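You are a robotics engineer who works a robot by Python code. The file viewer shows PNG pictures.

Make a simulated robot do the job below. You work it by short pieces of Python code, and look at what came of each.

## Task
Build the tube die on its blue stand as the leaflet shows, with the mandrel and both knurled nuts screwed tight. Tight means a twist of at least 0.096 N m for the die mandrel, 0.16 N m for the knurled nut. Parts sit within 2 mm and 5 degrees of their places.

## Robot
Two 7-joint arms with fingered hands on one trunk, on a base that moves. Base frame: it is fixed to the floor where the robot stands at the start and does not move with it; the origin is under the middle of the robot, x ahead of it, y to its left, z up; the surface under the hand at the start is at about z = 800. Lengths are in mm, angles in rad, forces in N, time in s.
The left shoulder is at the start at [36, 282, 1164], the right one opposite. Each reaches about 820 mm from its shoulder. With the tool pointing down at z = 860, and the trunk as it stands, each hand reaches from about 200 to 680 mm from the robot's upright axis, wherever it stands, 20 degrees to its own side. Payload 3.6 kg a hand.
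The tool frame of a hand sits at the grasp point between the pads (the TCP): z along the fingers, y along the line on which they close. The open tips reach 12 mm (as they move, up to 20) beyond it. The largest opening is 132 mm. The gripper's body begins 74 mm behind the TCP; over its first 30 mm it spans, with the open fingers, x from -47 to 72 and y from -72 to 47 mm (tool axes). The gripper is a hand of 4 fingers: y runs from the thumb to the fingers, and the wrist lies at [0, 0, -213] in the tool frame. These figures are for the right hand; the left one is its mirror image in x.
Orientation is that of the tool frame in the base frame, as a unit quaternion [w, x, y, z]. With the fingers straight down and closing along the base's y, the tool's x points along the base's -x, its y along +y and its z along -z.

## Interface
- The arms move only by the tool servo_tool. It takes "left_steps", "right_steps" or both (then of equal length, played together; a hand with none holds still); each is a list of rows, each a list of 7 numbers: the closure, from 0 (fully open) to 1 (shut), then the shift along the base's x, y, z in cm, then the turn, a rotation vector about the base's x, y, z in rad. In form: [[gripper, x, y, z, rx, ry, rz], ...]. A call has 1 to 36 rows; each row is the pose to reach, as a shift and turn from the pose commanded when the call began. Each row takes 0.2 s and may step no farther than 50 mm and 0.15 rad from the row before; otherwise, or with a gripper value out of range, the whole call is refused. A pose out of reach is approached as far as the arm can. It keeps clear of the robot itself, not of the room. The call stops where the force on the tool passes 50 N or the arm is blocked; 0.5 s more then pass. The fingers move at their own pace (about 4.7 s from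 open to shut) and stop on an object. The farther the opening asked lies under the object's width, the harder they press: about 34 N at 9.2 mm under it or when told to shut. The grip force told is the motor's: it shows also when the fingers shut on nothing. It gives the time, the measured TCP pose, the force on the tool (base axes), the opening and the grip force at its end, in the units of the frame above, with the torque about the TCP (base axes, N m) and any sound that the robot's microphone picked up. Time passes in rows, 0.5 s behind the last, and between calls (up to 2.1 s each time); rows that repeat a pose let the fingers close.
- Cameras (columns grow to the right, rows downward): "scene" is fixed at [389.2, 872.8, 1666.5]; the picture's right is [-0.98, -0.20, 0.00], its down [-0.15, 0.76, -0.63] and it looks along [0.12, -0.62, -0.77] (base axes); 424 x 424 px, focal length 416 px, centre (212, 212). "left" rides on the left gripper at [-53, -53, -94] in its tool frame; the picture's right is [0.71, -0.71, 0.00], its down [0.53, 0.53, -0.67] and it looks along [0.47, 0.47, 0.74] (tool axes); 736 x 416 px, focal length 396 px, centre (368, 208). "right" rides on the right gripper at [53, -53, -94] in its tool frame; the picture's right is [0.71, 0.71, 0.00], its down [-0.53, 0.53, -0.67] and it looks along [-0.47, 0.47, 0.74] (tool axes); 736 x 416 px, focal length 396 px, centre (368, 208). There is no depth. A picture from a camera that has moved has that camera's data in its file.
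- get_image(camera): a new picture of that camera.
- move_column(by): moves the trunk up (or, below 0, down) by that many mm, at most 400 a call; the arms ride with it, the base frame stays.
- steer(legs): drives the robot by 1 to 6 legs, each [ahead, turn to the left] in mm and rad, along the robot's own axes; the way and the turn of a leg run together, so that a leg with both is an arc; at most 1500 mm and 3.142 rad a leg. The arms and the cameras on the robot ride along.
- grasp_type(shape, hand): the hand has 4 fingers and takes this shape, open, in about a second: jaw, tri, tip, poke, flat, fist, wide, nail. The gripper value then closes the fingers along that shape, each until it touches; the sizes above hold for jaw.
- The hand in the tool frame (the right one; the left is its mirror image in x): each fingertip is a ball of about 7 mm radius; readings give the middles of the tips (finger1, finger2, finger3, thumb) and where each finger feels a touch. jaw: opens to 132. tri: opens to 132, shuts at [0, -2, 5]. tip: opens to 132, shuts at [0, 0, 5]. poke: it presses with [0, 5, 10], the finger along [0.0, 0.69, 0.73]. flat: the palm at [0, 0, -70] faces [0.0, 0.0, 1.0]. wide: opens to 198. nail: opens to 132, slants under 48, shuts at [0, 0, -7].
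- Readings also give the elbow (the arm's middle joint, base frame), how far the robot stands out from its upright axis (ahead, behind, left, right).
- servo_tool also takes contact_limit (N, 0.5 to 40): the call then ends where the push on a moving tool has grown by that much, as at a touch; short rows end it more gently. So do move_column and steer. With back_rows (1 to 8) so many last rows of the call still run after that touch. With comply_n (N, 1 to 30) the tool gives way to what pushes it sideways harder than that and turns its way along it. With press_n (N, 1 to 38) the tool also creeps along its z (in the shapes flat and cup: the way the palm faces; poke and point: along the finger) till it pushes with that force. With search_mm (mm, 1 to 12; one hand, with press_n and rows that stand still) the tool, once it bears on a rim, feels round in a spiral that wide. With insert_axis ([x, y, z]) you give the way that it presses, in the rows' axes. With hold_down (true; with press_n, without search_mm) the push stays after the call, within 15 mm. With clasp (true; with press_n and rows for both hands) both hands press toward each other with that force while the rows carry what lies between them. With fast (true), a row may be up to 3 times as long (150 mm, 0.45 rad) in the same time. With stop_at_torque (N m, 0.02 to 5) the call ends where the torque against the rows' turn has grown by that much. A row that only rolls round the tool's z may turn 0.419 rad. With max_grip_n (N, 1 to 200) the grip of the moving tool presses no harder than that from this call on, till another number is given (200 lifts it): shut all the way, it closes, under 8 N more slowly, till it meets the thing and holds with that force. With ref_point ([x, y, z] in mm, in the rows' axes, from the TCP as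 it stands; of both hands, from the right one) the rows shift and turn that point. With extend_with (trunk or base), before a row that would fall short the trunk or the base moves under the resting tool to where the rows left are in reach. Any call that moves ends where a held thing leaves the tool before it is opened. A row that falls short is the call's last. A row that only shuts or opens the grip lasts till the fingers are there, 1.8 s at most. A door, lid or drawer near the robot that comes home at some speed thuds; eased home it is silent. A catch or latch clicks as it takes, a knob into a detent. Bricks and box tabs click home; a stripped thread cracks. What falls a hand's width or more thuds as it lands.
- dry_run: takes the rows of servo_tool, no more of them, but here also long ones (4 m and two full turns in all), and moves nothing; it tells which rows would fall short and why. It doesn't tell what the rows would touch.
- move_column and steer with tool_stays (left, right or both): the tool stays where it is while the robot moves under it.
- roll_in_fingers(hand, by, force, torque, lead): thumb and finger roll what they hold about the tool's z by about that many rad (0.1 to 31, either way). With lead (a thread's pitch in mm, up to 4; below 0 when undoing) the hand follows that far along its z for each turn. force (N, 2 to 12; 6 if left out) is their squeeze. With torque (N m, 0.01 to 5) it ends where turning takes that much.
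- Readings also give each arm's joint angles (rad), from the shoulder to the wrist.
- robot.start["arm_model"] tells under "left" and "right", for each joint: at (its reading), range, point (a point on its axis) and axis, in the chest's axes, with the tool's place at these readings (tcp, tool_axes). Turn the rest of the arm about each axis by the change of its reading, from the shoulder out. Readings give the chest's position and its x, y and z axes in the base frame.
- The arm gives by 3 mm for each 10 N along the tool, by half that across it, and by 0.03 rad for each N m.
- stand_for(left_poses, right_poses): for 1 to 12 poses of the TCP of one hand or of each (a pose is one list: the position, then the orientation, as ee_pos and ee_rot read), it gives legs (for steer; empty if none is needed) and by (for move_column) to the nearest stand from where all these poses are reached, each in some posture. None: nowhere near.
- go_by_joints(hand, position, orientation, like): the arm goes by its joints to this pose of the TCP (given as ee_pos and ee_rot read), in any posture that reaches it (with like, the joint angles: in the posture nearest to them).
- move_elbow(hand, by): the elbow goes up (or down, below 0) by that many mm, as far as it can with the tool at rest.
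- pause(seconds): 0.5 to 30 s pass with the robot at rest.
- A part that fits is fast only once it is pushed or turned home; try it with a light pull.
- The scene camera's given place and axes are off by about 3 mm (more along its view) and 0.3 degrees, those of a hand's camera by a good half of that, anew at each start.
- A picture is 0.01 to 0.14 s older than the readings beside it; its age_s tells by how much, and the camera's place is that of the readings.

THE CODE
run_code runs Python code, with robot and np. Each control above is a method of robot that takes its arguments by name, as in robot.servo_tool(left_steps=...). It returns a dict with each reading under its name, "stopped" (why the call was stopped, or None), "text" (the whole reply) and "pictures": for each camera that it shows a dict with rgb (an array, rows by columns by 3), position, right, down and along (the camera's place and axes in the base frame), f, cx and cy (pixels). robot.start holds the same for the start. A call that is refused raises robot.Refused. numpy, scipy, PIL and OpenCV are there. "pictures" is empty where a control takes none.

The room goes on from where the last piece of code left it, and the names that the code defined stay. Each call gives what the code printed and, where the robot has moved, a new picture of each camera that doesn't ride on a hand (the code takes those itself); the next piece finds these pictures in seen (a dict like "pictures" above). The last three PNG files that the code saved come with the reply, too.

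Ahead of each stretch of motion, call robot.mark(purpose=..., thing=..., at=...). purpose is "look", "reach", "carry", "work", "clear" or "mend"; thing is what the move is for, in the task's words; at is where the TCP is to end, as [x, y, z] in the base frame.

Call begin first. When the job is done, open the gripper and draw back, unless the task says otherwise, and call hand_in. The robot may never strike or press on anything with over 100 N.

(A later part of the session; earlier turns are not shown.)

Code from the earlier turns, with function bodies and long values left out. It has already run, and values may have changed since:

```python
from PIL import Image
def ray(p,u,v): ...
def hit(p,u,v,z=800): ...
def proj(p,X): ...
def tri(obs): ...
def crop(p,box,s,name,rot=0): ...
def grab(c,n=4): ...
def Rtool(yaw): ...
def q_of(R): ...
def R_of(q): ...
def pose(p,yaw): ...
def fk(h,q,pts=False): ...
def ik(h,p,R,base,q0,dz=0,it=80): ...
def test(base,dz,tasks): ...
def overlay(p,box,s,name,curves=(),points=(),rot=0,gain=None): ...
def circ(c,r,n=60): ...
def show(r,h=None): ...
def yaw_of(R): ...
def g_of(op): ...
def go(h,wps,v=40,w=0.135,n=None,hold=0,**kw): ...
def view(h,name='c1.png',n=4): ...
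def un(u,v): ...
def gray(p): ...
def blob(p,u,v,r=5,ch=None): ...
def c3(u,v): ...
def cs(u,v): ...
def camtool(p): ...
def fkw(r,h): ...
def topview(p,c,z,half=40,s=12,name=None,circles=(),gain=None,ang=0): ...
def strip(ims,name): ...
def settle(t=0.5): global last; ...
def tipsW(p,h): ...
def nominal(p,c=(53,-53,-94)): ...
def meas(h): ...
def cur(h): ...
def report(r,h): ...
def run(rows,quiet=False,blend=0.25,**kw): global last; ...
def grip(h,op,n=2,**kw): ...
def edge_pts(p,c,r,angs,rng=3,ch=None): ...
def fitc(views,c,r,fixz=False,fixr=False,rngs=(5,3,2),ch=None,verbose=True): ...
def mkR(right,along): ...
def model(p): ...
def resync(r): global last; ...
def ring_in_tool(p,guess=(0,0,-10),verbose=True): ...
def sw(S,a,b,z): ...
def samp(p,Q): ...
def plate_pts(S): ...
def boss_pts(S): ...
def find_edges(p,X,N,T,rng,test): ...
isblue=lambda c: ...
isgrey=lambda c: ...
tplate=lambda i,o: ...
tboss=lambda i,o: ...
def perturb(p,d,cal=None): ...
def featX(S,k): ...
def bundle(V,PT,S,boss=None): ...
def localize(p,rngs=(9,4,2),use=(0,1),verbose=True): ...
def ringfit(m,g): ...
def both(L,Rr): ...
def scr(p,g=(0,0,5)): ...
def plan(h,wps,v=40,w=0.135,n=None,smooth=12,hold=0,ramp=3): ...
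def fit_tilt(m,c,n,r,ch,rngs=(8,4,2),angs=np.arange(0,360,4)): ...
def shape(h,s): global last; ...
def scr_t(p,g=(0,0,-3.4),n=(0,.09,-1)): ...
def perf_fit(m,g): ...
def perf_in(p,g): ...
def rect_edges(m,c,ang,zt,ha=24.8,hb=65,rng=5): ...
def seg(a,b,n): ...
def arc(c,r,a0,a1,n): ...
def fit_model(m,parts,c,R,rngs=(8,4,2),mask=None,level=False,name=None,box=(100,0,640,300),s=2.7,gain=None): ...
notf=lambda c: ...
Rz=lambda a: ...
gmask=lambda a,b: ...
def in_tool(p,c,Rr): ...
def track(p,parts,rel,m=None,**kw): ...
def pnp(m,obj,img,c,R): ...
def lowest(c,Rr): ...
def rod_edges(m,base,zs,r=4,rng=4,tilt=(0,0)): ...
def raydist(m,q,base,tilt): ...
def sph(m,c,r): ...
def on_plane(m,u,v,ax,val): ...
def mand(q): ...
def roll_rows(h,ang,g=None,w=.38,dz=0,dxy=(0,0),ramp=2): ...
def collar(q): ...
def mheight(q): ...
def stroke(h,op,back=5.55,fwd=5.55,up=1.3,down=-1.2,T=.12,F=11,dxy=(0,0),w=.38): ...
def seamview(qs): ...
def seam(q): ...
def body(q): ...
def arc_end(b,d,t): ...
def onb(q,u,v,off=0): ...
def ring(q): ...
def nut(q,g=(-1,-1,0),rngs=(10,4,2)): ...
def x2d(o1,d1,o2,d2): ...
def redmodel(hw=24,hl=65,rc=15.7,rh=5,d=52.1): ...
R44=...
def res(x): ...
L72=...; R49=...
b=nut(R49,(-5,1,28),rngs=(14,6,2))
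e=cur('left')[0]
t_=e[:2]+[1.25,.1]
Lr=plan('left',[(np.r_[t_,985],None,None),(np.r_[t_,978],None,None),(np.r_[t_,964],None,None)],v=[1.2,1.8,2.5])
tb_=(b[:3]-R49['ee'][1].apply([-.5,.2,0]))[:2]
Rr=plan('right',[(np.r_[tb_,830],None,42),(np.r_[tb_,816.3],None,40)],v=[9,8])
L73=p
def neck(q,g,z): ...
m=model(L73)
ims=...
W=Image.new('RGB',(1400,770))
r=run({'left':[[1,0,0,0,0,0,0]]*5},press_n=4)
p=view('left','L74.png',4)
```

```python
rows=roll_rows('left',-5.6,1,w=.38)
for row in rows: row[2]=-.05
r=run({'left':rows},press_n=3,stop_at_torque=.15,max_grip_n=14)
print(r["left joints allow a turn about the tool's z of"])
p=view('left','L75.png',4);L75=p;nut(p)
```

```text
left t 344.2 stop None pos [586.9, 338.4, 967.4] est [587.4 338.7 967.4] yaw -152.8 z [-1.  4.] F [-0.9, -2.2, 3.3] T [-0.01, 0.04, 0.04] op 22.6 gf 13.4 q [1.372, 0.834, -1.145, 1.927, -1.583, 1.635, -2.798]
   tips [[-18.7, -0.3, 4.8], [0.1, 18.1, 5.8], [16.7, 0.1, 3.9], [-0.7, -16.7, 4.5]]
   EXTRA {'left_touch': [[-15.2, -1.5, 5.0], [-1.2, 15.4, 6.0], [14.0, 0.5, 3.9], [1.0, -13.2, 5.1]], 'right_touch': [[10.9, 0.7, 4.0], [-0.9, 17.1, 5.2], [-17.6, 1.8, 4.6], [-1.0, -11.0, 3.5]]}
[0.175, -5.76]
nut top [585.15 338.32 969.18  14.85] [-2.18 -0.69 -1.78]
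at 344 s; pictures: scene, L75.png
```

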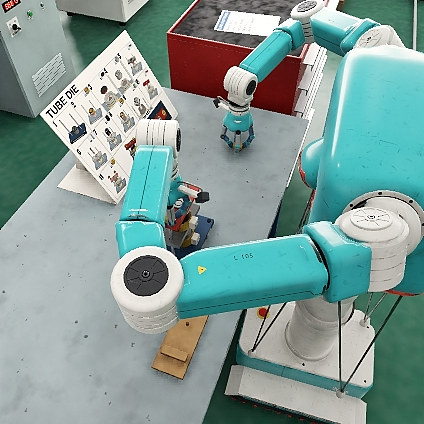

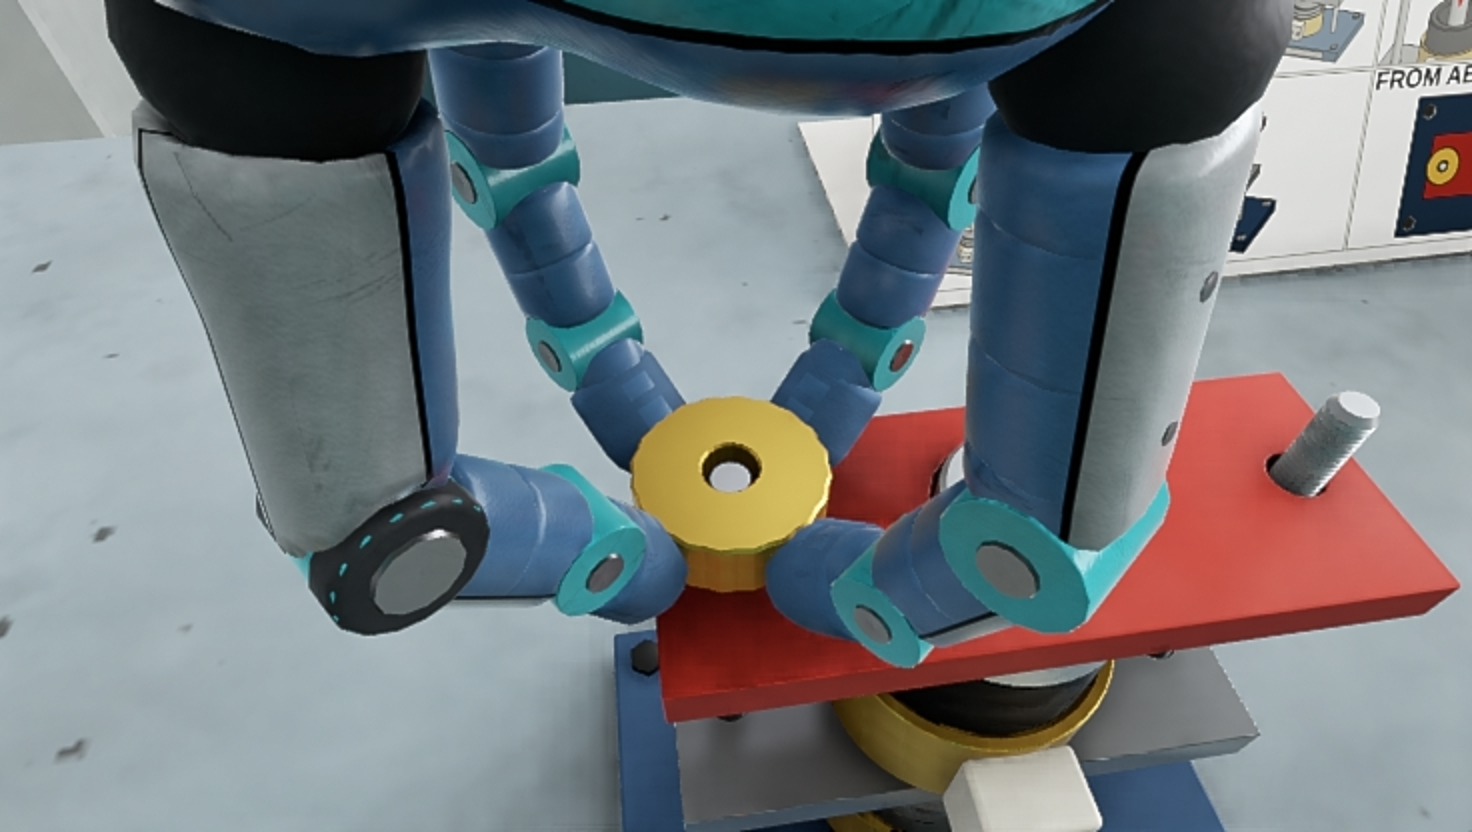

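```python
g=g_of(36)
Lr=[[g,0,0,0,0,0,0]]+roll_rows('left',5.6,g,w=.41,dz=0,dxy=(-.3,-.3),ramp=1)
e=cur('right')[0]
Rr=plan('right',[(e+[0,0,14],None,None),((515,-20,940),135,None)],v=[6,16],w=.1,n=len(Lr))
B=both(Lr,Rr);t=robot.dry_run(left_steps=B['left'],right_steps=B['right'])['text'];print(len(Lr),len(Rr),t[:60])
r=run(B,quiet=True)
p=view('right','R51.png',4);R51=p;nut(p,(-.5,.2,-1))
p=view('left','L76.png',4);L76=p;nut(p)
r=run({'left':[[1,0,0,0,0,0,0]]*2+roll_rows('left',-5.6,1,w=.38,dz=-1.3)},stop_at_torque=.15,max_grip_n=14)
p=view('left','L77.png',4);L77=p;nut(p)
```

```text
16 16 every row is in reach
left fingertips at the last pose, as n
nut top [514.59 -19.71 941.31  14.85] [-0.83  0.28 -1.41]
nut top [585.13 338.57 971.01  14.85] [-2.25  0.1  -3.99]
left t 354.1 stop None pos [587.2, 337.3, 964.6] est [587.3 338.  965.4] yaw -152.9 z [-1. -2.] F [-1.4, -2.9, 0.8] T [-0.04, -0.01, 0.02] op 22.1 gf 14.0 q [1.356, 0.836, -1.138, 1.934, -1.595, 1.632, -2.8]
   tips [[-17.8, -0.1, 5.3], [0.5, 19.3, 6.0], [17.1, -0.4, 5.3], [0.1, -15.3, 5.8]]
   EXTRA {'left_touch': [[-14.2, -0.7, 5.3], [-0.5, 15.5, 6.1], [12.9, 0.6, 5.2], [-0.5, -12.2, 5.2]], 'right_touch': [[10.3, 1.2, 3.7], [-0.7, 16.6, 4.3], [-17.9, 1.1, 4.7], [-1.0, -11.8, 5.1]]}
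nut top [584.91 337.3  970.13  14.85] [-2.44 -0.5  -4.69]
at 354 s; pictures: scene, R51.png, L76.png, L77.png
```

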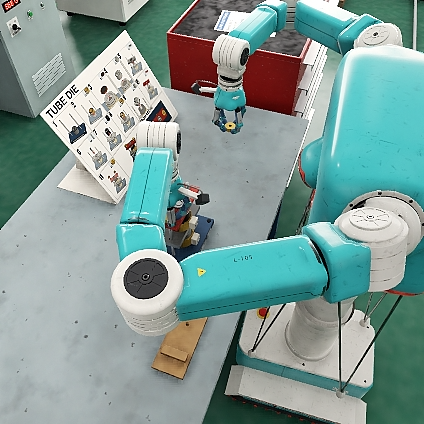

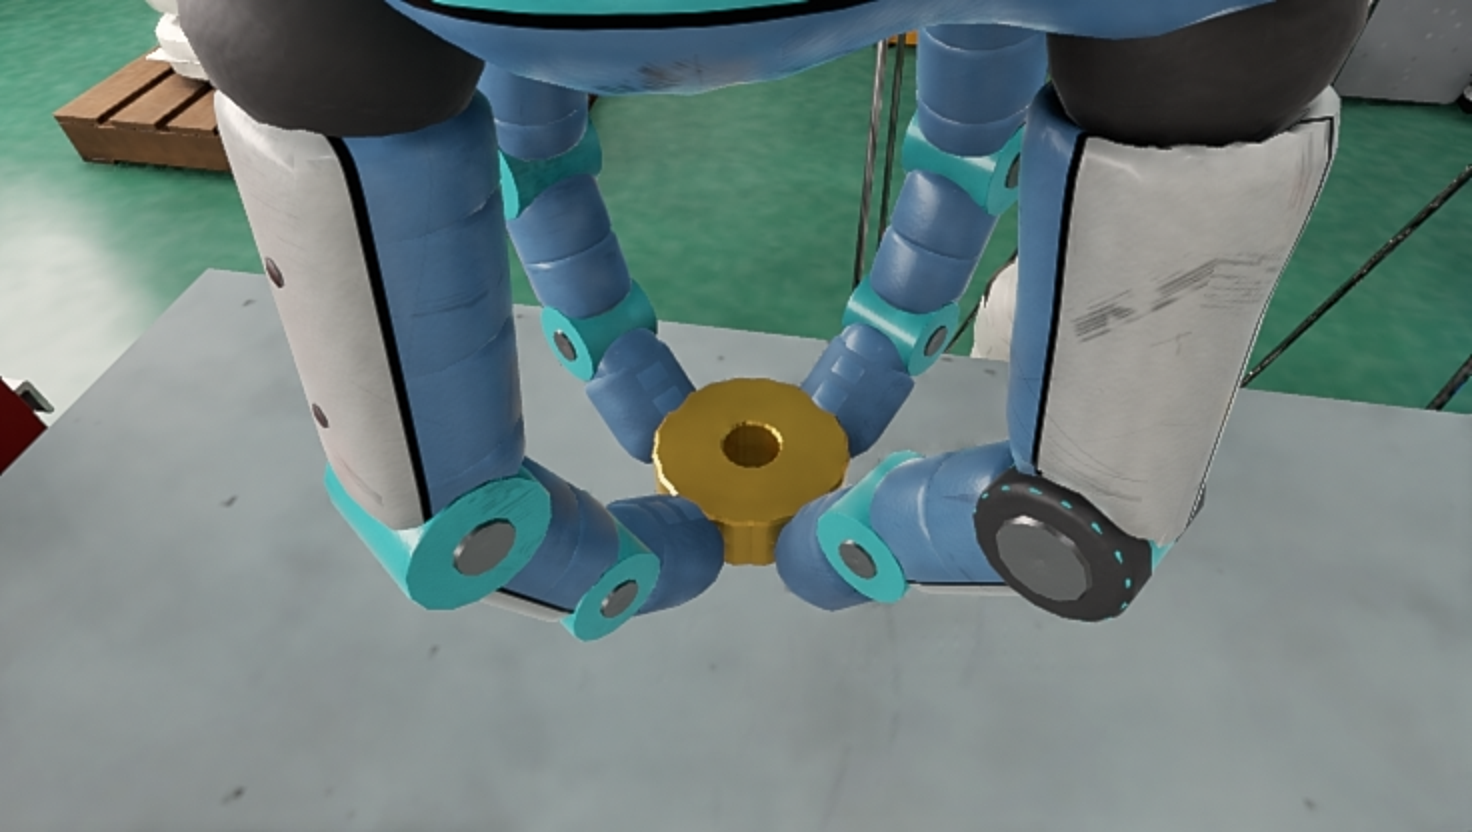

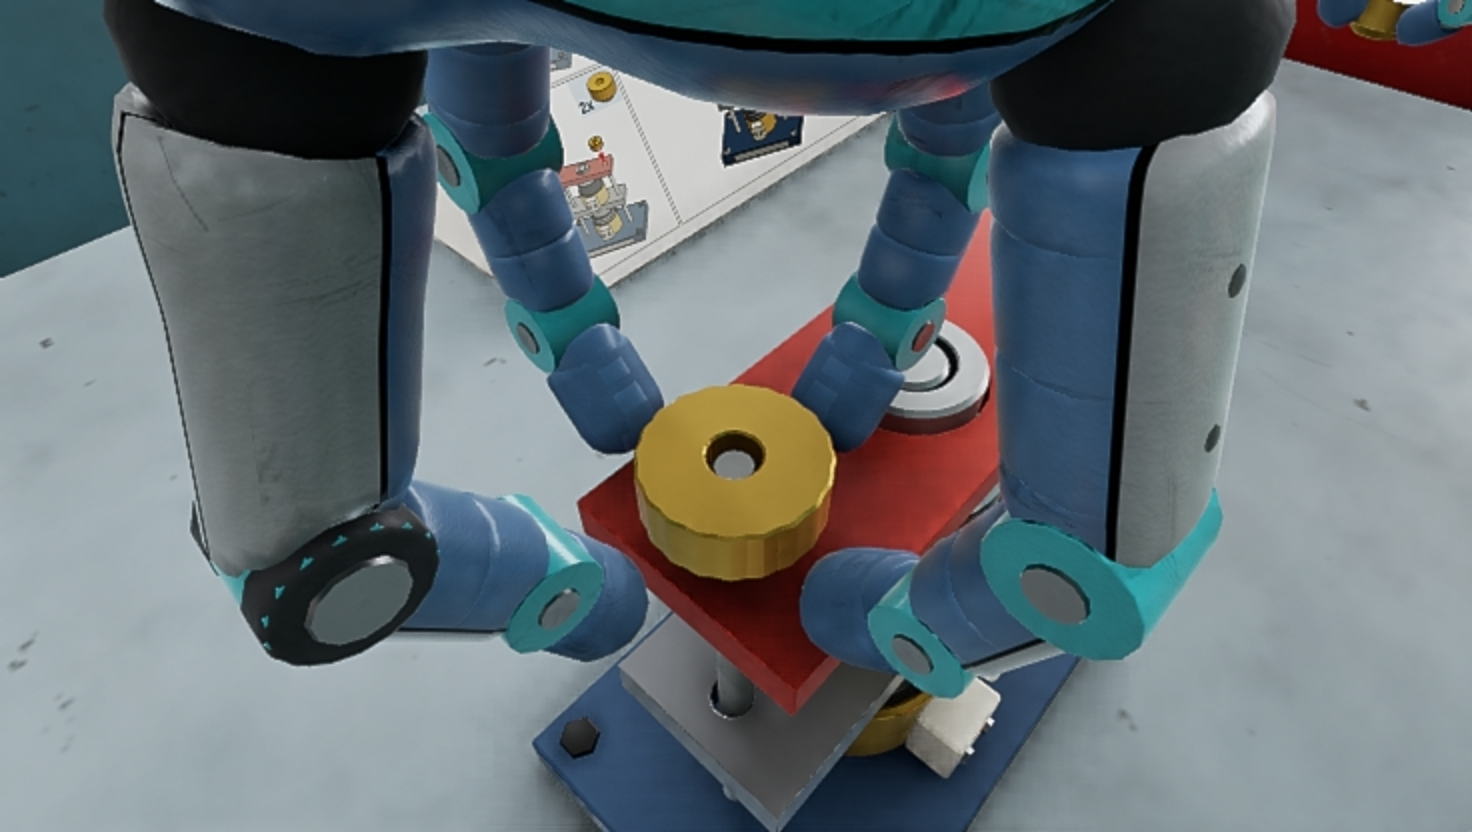

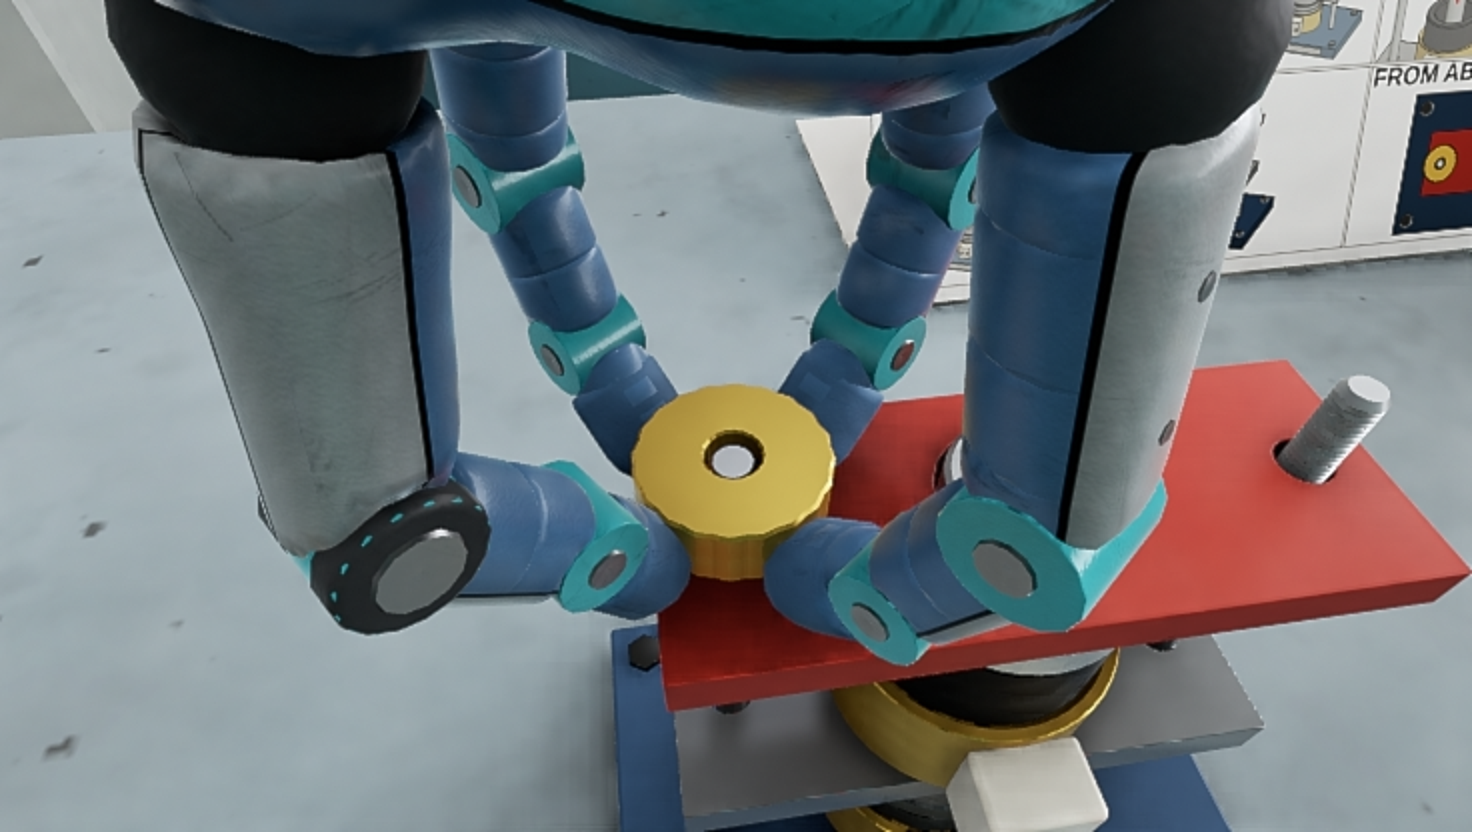

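```python
def roddepth(q,g=(-2,-.5,-3)):
    m=model(q);a=nut(q,g);uv=proj(m,a[:3]);im=q['rgb'].astype(float)
    V,U=np.mgrid[:im.shape[0],:im.shape[1]];near_=np.hypot(U-uv[0],V-uv[1])<22
    val=im[...,2];thr=.72*np.percentile(val[near_],95);k=near_&(val>thr)&(im[...,2]>.8*im[...,0])
    from scipy import ndimage
    k=ndimage.binary_opening(k,iterations=2);lab,n=ndimage.label(k);k=lab==(1+np.argmax(ndimage.sum(k,lab,range(1,n+1))))
    d=ray(m,U[k].mean()+.5,V[k].mean()+.5);s=((a[:2]-m['position'][:2])@d[:2])/(d[:2]@d[:2]);z=(m['position']+s*d)[2]-a[2];print('  rod tip over nut top %.2f (n %d)'%(z,k.sum()));return z
for q in (L75,L76,L77): roddepth(q)
r=stroke('left',36,5.6,5.6,up=2.5,down=-1.2,T=.15,F=14,dxy=(-.3,-.6))
p=view('left','L78.png',4);L78=p;z=roddepth(p)
if not r['stopped'] and z<.7:
    r=stroke('left',36,5.6,5.6,up=0,down=-1.1,T=.15,F=14)
    p=view('left','L79.png',4);L79=p;z=roddepth(p)
```

```text
nut top [585.21 338.3  969.1   14.85] [-2.13 -0.64 -1.71]
  rod tip over nut top -2.21 (n 228)
nut top [585.11 338.58 971.04  14.85] [-2.27  0.09 -4.02]
  rod tip over nut top -1.92 (n 210)
nut top [584.94 337.29 970.09  14.85] [-2.42 -0.48 -4.65]
  rod tip over nut top -1.09 (n 248)
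left t 363.7 stop None pos [585.8, 337.8, 965.6] est [586.7 337.5 966.2] yaw -152.6 z [2. 0.] F [0.7, -2.5, 0.1] T [-0.06, 0.02, 0.03] op 22.1 gf 14.2 q [1.356, 0.833, -1.134, 1.932, -1.597, 1.639, -2.793]
   tips [[-17.7, -0.3, 4.8], [-0.1, 18.9, 4.7], [17.9, 0.5, 5.1], [-1.1, -17.0, 4.6]]
   EXTRA {'left_touch': [[-14.7, 0.3, 5.5], [-0.1, 15.1, 4.9], [12.5, 0.8, 4.6], [0.3, -13.2, 4.8]], 'right_touch': [[11.3, 1.5, 4.0], [-1.1, 18.1, 5.1], [-17.8, 1.1, 4.0], [-1.1, -12.6, 5.4]]}
[0.175, -5.76]
nut top [584.   336.95 967.87  14.85] [-2.68 -0.76 -1.63]
  rod tip over nut top -0.05 (n 251)
left t 373.3 stop None pos [587.4, 337.0, 964.4] est [586.9 337.6 964.6] yaw -152.9 z [-2.  1.] F [-2.4, -0.2, 0.2] T [-0.03, -0.03, 0.03] op 21.8 gf 14.3 q [1.36, 0.829, -1.138, 1.93, -1.595, 1.639, -2.796]
   tips [[-17.4, -0.4, 5.1], [-0.9, 18.9, 5.5], [18.6, -0.2, 5.3], [0.4, -16.9, 5.5]]
   EXTRA {'left_touch': [[-12.8, 0.5, 4.5], [-0.2, 14.4, 5.2], [15.0, 0.2, 4.8], [-0.3, -13.5, 4.8]], 'right_touch': [[11.3, 0.9, 3.7], [-0.2, 16.6, 5.5], [-18.0, 0.8, 5.0], [-1.0, -11.8, 4.5]]}
[0.175, -5.76]
nut top [585.23 337.6  966.64  14.85] [-1.47 -0.8  -1.99]
  rod tip over nut top 0.78 (n 274)
at 373 s; pictures: scene, L78.png, L79.png
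```

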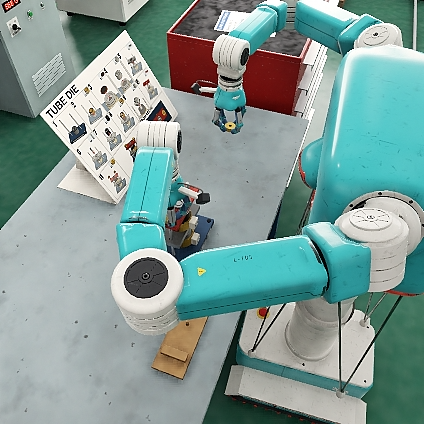

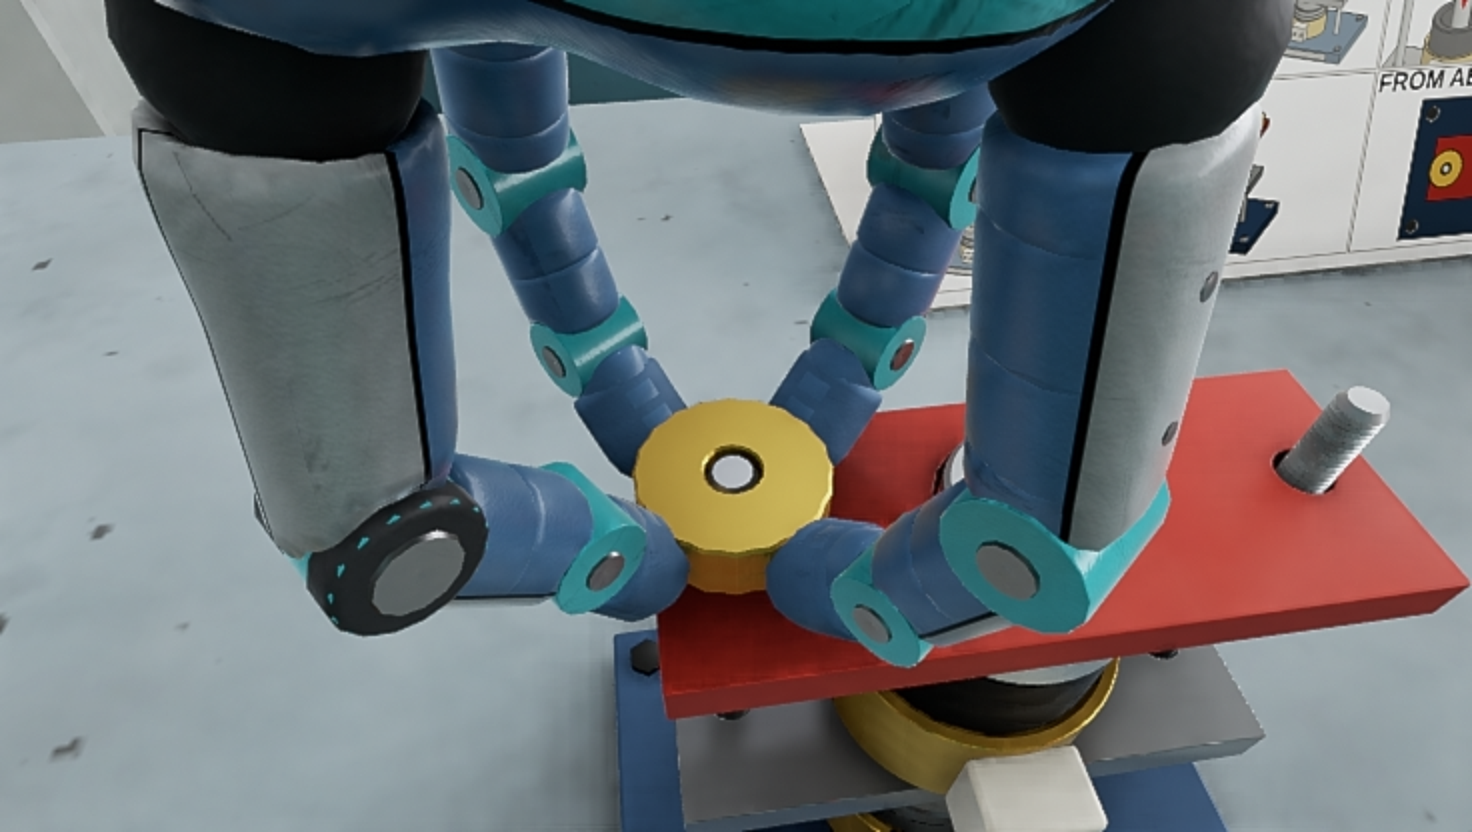

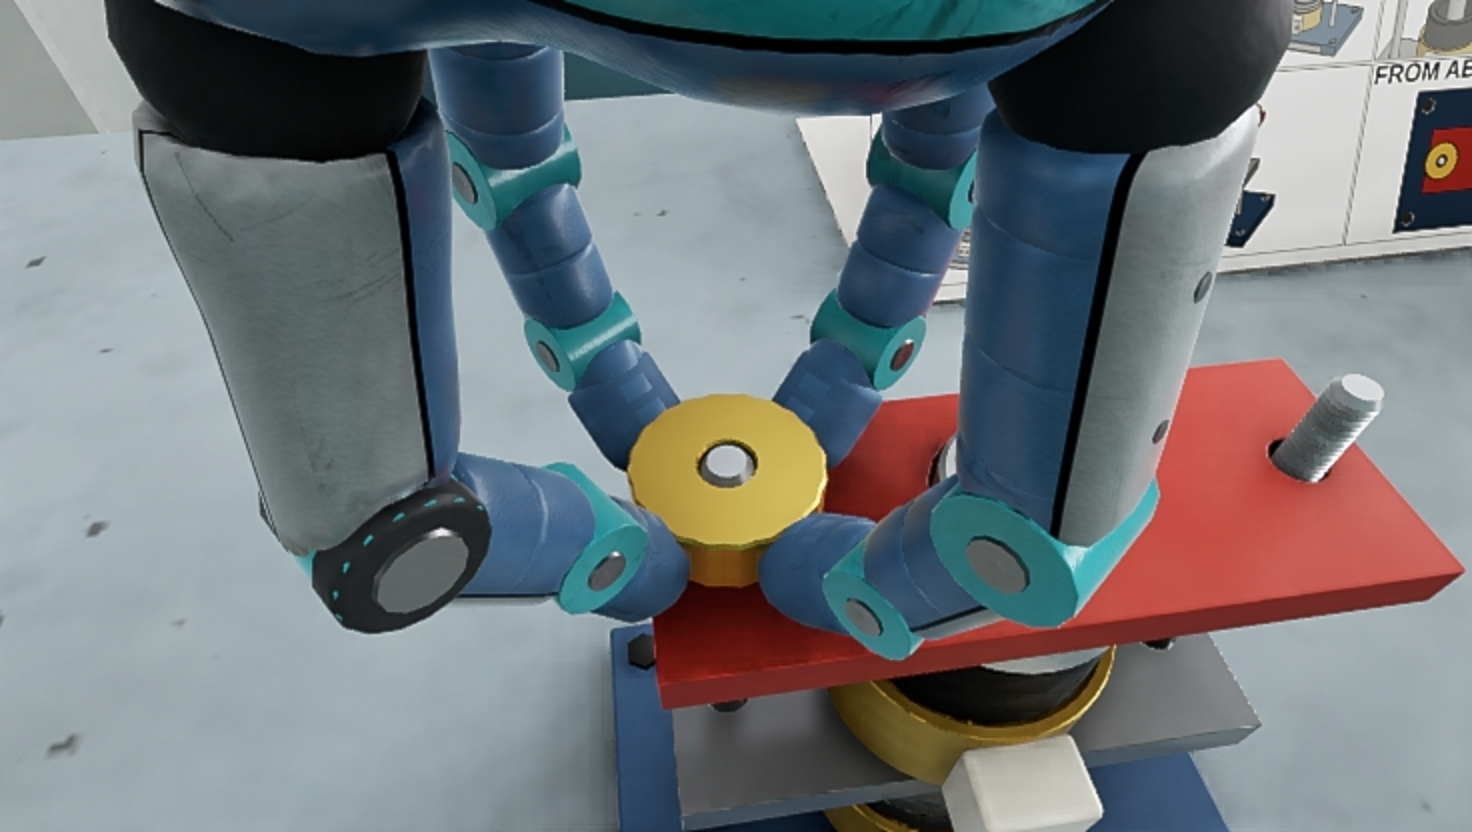

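```python
r=stroke('left',36,5.6,3.3,up=.3,down=-.6,T=.18,F=18,w=.3)
p=view('left','L80.png',4);L80=p
try: z=roddepth(p)
except Exception as ex: print(ex)
```

```text
left t 381.9 stop None pos [588.3, 335.4, 962.3] est [587.4 336.9 964. ] yaw -21.1 z [-5. -3.] F [-1.2, -4.4, 0.4] T [-0.02, 0.0, 0.0] op 23.0 gf 17.8 q [1.346, 0.822, -1.126, 1.925, -1.6, 1.646, -0.501]
   tips [[-18.4, 0.6, 5.2], [-0.3, 17.8, 4.8], [17.4, -0.4, 4.9], [0.0, -17.4, 5.4]]
   EXTRA {'left_touch': [[-13.4, 0.5, 5.7], [1.3, 15.7, 4.9], [13.7, -1.6, 4.9], [-1.2, -13.6, 4.6]], 'right_touch': [[10.4, 0.6, 4.1], [-0.6, 17.8, 4.7], [-17.7, 1.4, 4.2], [-0.5, -12.3, 5.1]]}
[2.443, -3.491]
nut top [588.73 334.76 966.52  14.85] [-2.01 -1.55 -2.52]
  rod tip over nut top -2.99 (n 100)
at 382 s; pictures: scene, L80.png
```

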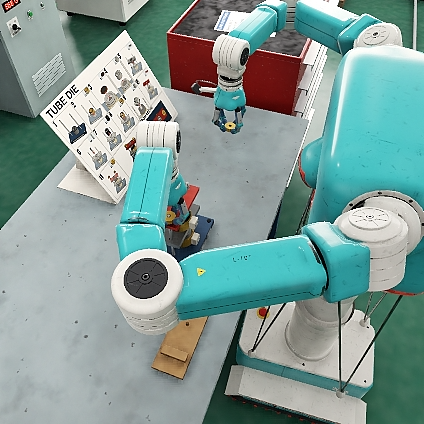

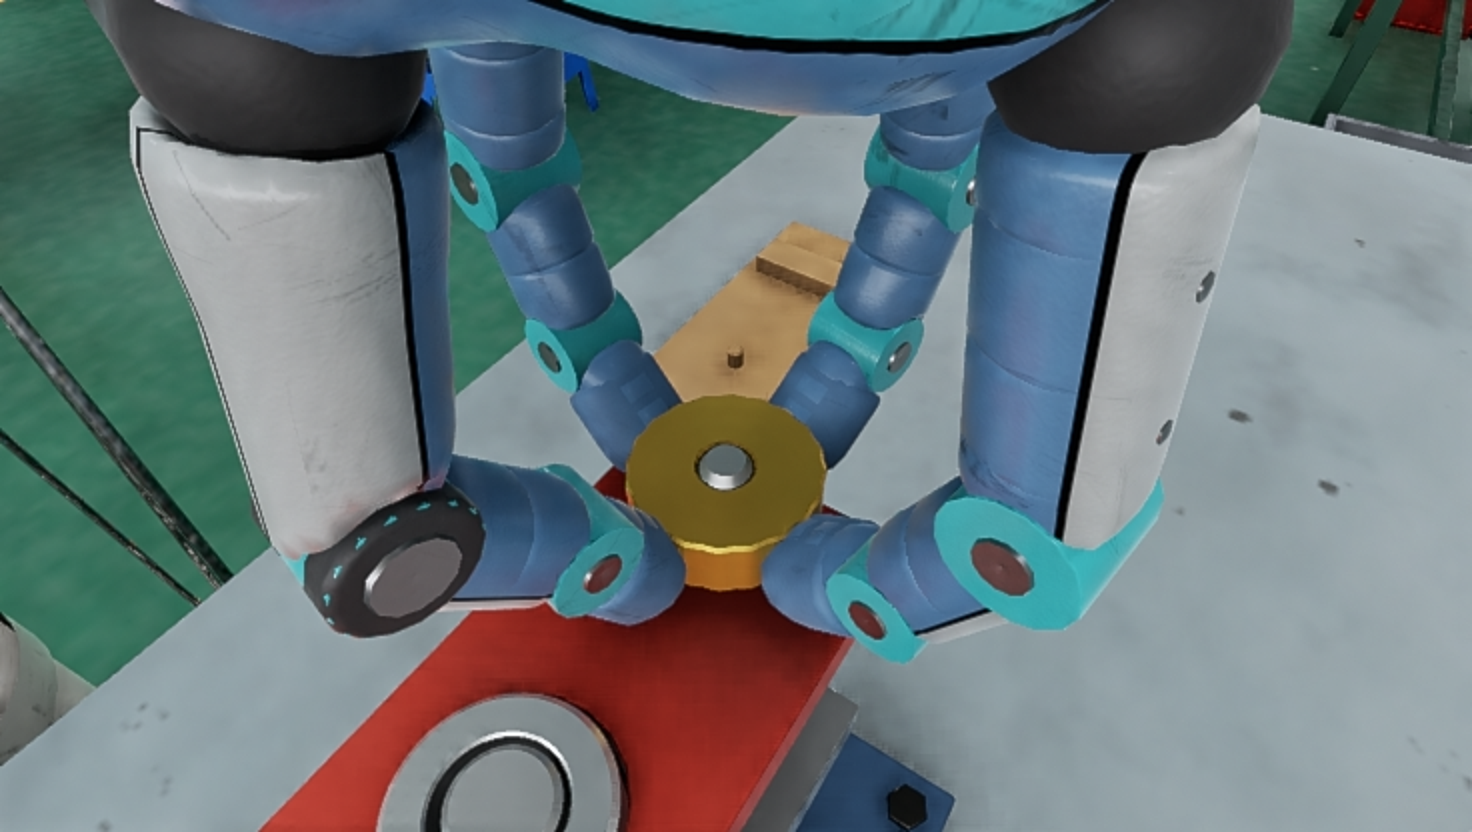

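```python
rows=roll_rows('left',-2.3,1,w=.22,dz=-.3)
for row in rows: row[1]=-.02;row[2]=-.05
r=run({'left':rows},stop_at_torque=.18,max_grip_n=18)
print(r["left joints allow a turn about the tool's z of"])
p=view('left','L81.png',4);L81=p
try: z=roddepth(p)
except Exception as ex: print(ex)
```

```text
left t 385.7 stop None pos [587.1, 337.2, 963.3] est [587.2 336.6 963.6] yaw -152.7 z [-3.  5.] F [-0.3, 0.0, -1.8] T [-0.04, 0.0, 0.02] op 22.7 gf 17.9 q [1.36, 0.827, -1.145, 1.929, -1.597, 1.635, -2.793]
   tips [[-18.4, 0.6, 5.2], [-0.3, 17.8, 4.8], [17.4, -0.4, 4.9], [0.0, -17.4, 5.4]]
   EXTRA {'left_touch': [[-14.2, 1.0, 4.8], [1.1, 15.3, 5.0], [14.5, -0.4, 5.4], [-1.6, -13.2, 5.2]], 'right_touch': [[10.8, 0.4, 3.4], [-1.1, 16.4, 4.4], [-17.9, 1.1, 4.4], [-1.0, -12.3, 5.7]]}
[0.175, -5.76]
nut top [585.13 336.68 965.71  14.85] [-1.79 -1.01 -2.11]
  rod tip over nut top 1.53 (n 312)
at 386 s; pictures: scene, L81.png
```

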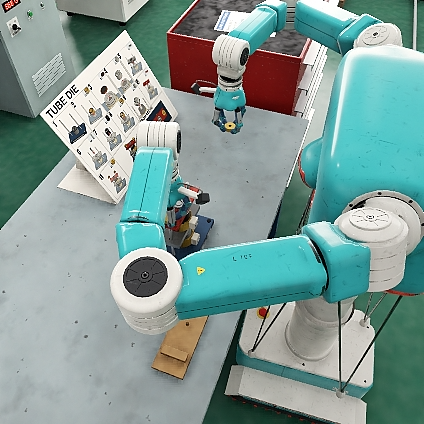

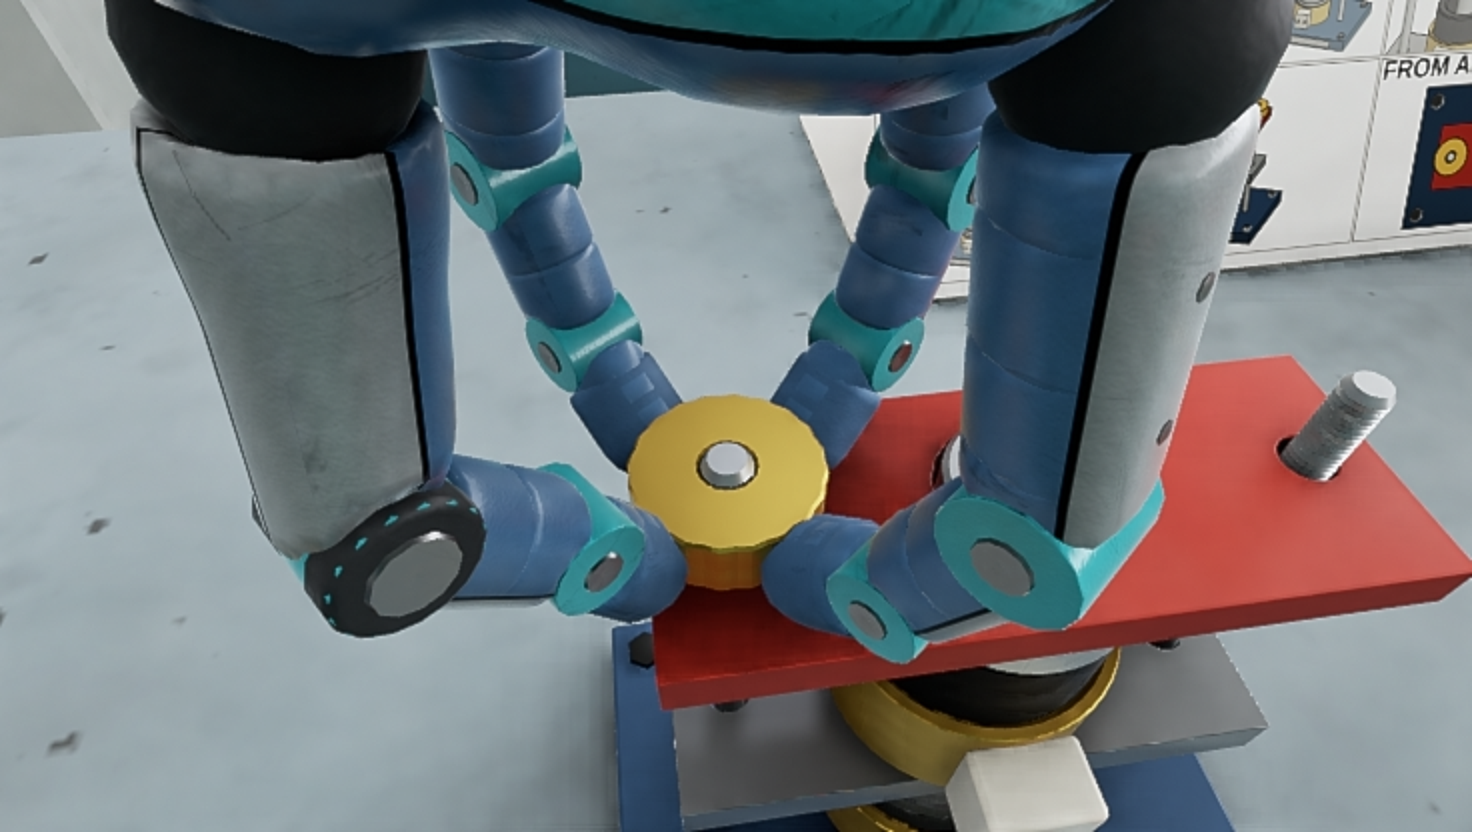

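```python
r=stroke('left',36,2.2,2.2,up=0,down=-.2,T=.2,F=22,w=.16,dxy=(-.2,.2))
p=view('left','L82.png',4);L82=p
try: z=roddepth(p)
except Exception as ex: print(ex)
```

```text
left t 393.9 stop stopped in row 17 (left hand): the torque grew by the amount asked; the commanded pose is now the measured one pos [588.1, 337.4, 963.1] est [587.  336.9 963.1] yaw -139.5 z [ 5. -2.] F [1.1, 1.7, 0.5] T [-0.05, 0.02, -0.06] op 25.3 gf 22.0 q [1.363, 0.834, -1.148, 1.93, -1.597, 1.625, -2.564]
   tips [[-19.1, 0.2, 4.0], [1.1, 16.4, 5.0], [15.5, 0.2, 4.9], [-0.2, -17.0, 3.9]]
   EXTRA {'left_touch': [[-14.8, -0.1, 4.3], [-0.6, 14.2, 5.4], [12.6, -0.1, 4.9], [0.2, -13.9, 4.1]], 'right_touch': [[10.7, 1.2, 3.9], [-0.8, 17.4, 4.8], [-18.0, 0.9, 4.7], [-0.5, -11.8, 4.9]], 'stopped in row 17 (left hand)': 'the torque grew by the amount asked; the commanded pose is now the measured one'}
[0.349, -5.585]
nut top [583.48 336.41 964.16  14.85] [-2.98 -1.95 -1.08]
  rod tip over nut top 1.78 (n 328)
at 394 s; pictures: scene, L82.png
```

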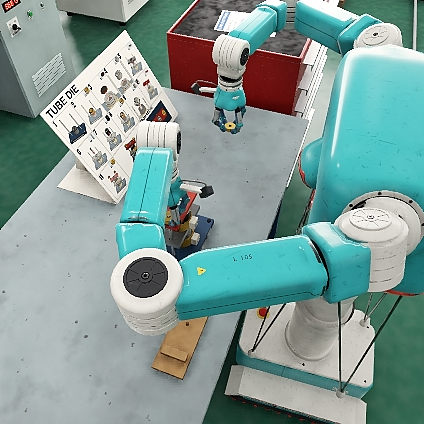

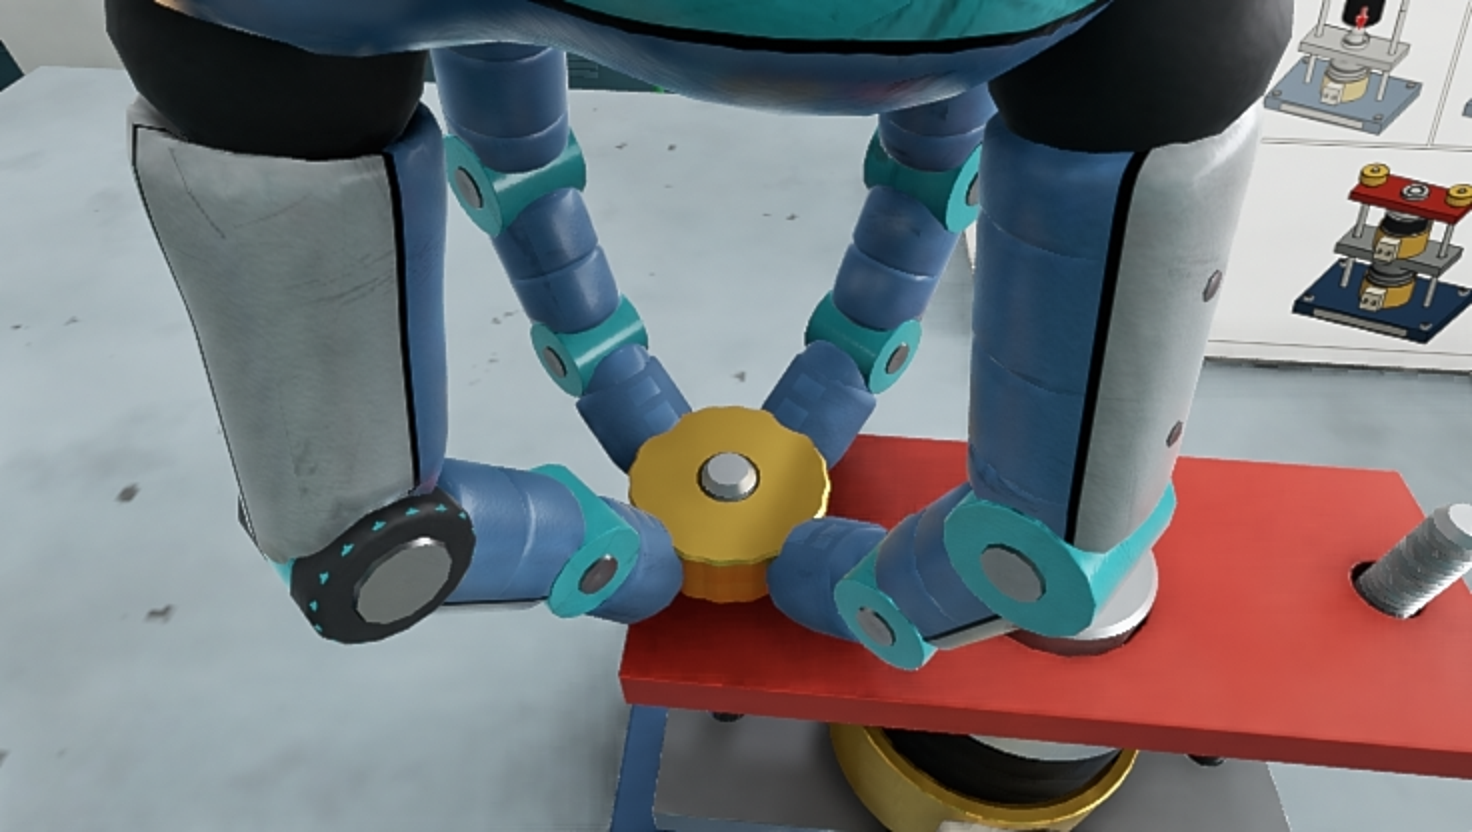

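```python
rows=[[1,0,0,0,0,0,-.025*i] for i in range(1,13)]
r=run({'left':rows},stop_at_torque=.27,max_grip_n=26)
p=view('left','L83.png',4);L83=p
```

```text
left t 395.3 stop stopped in row 4 (left hand): the torque grew by the amount asked; the commanded pose is now the measured one pos [588.2, 337.4, 962.8] est [587.3 337.  962.8] yaw -143.0 z [ 6. -4.] F [-0.1, 1.7, 0.2] T [-0.02, -0.02, 0.15] op 25.5 gf 25.7 q [1.363, 0.834, -1.148, 1.93, -1.599, 1.623, -2.625]
   tips [[-19.1, 0.2, 4.0], [0.6, 16.6, 3.8], [15.1, -0.3, 3.9], [-0.2, -17.0, 3.9]]
   EXTRA {'left_touch': [[-15.1, -1.0, 3.8], [0.0, 13.3, 3.5], [12.6, 0.5, 3.1], [-0.1, -14.5, 4.5]], 'right_touch': [[10.8, 1.0, 4.5], [-1.0, 17.8, 4.9], [-18.8, 0.3, 4.3], [-0.6, -11.4, 4.9]], 'stopped in row 4 (left hand)': 'the torque grew by the amount asked; the commanded pose is now the measured one'}
at 395 s; pictures: scene, L83.png
```

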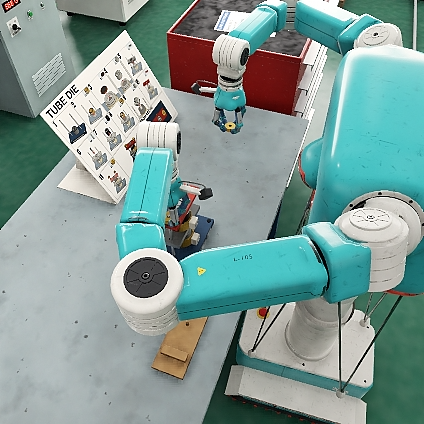

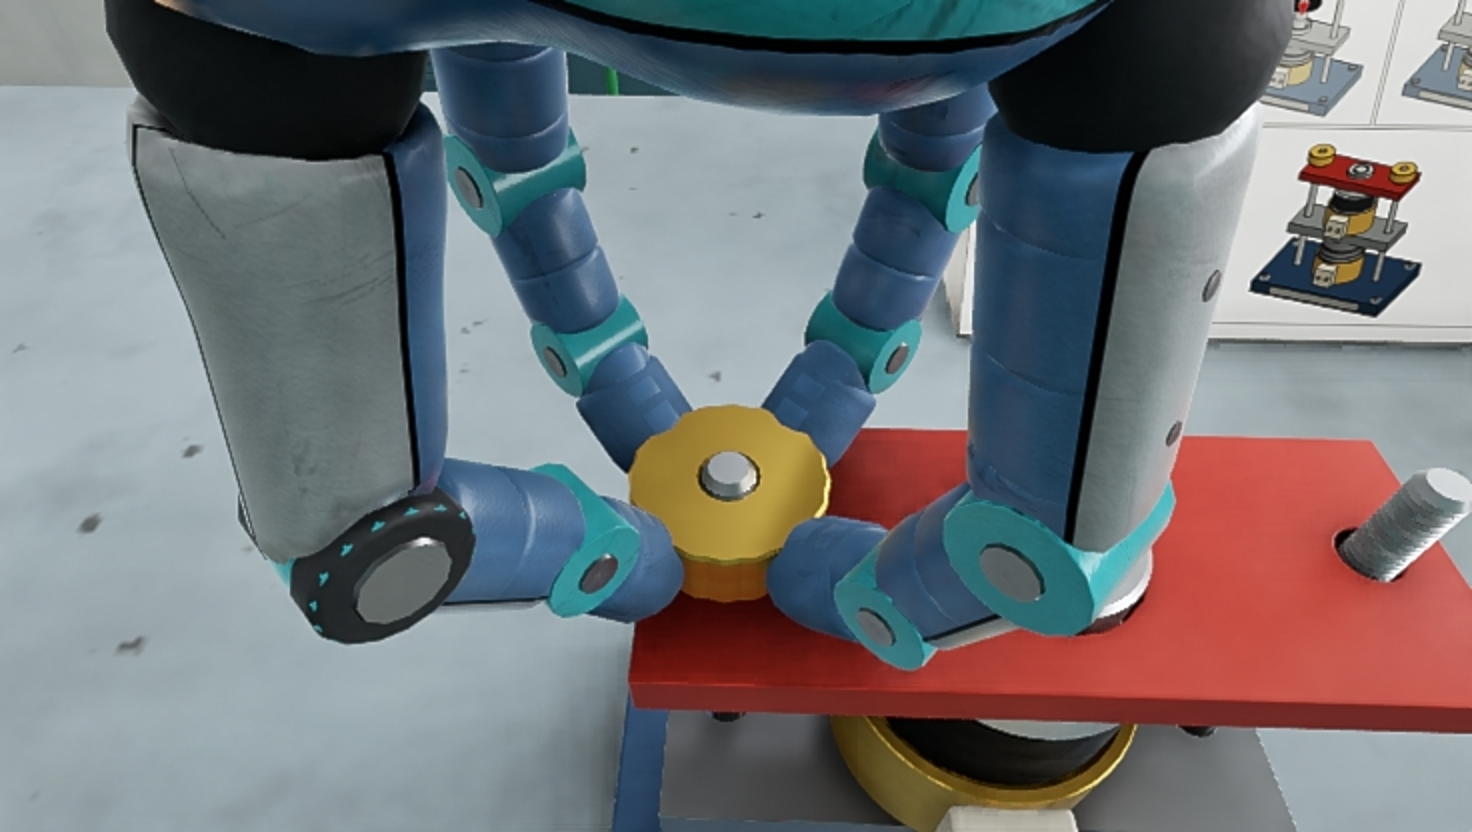

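```python
r=run({'left':[[1,0,0,0,0,0,-.012],[1,0,0,0,0,0,-.023],[1,0,0,0,0,0,-.023]]})
p=view('left','L84.png',4);L84=p
print([robot.get_image(camera='left').get('left_wrist_torque') for i in range(4)])
ims=[Image.fromarray(q['rgb']).crop((315,110,430,220)).resize((500,478),Image.BICUBIC).rotate(180) for q in (L82,L83,L84)]
W=Image.new('RGB',(1500,478));[W.paste(im,(500*i,0)) for i,im in enumerate(ims)];W.save('a.png')
```

```text
left t 396.4 stop None pos [588.2, 337.4, 962.8] est [587.5 337.1 962.8] yaw -144.1 z [ 9. -3.] F [-0.2, -0.3, 0.5] T [0.0, 0.05, 0.29] op 25.5 gf 26.3 q [1.363, 0.834, -1.15, 1.934, -1.602, 1.623, -2.642]
   tips [[-19.1, 0.2, 4.0], [0.6, 16.6, 3.8], [15.1, -0.3, 3.9], [-0.2, -17.0, 3.9]]
   EXTRA {'left_touch': [[-15.2, 0.6, 4.3], [0.0, 14.4, 4.7], [12.8, -0.5, 4.1], [-0.1, -13.6, 4.1]], 'right_touch': [[11.8, 0.6, 4.2], [-1.0, 16.6, 5.3], [-18.6, 1.1, 3.9], [-1.4, -11.8, 4.8]]}
[None, None, None, None]
at 396 s; pictures: scene, L84.png, a.png
```

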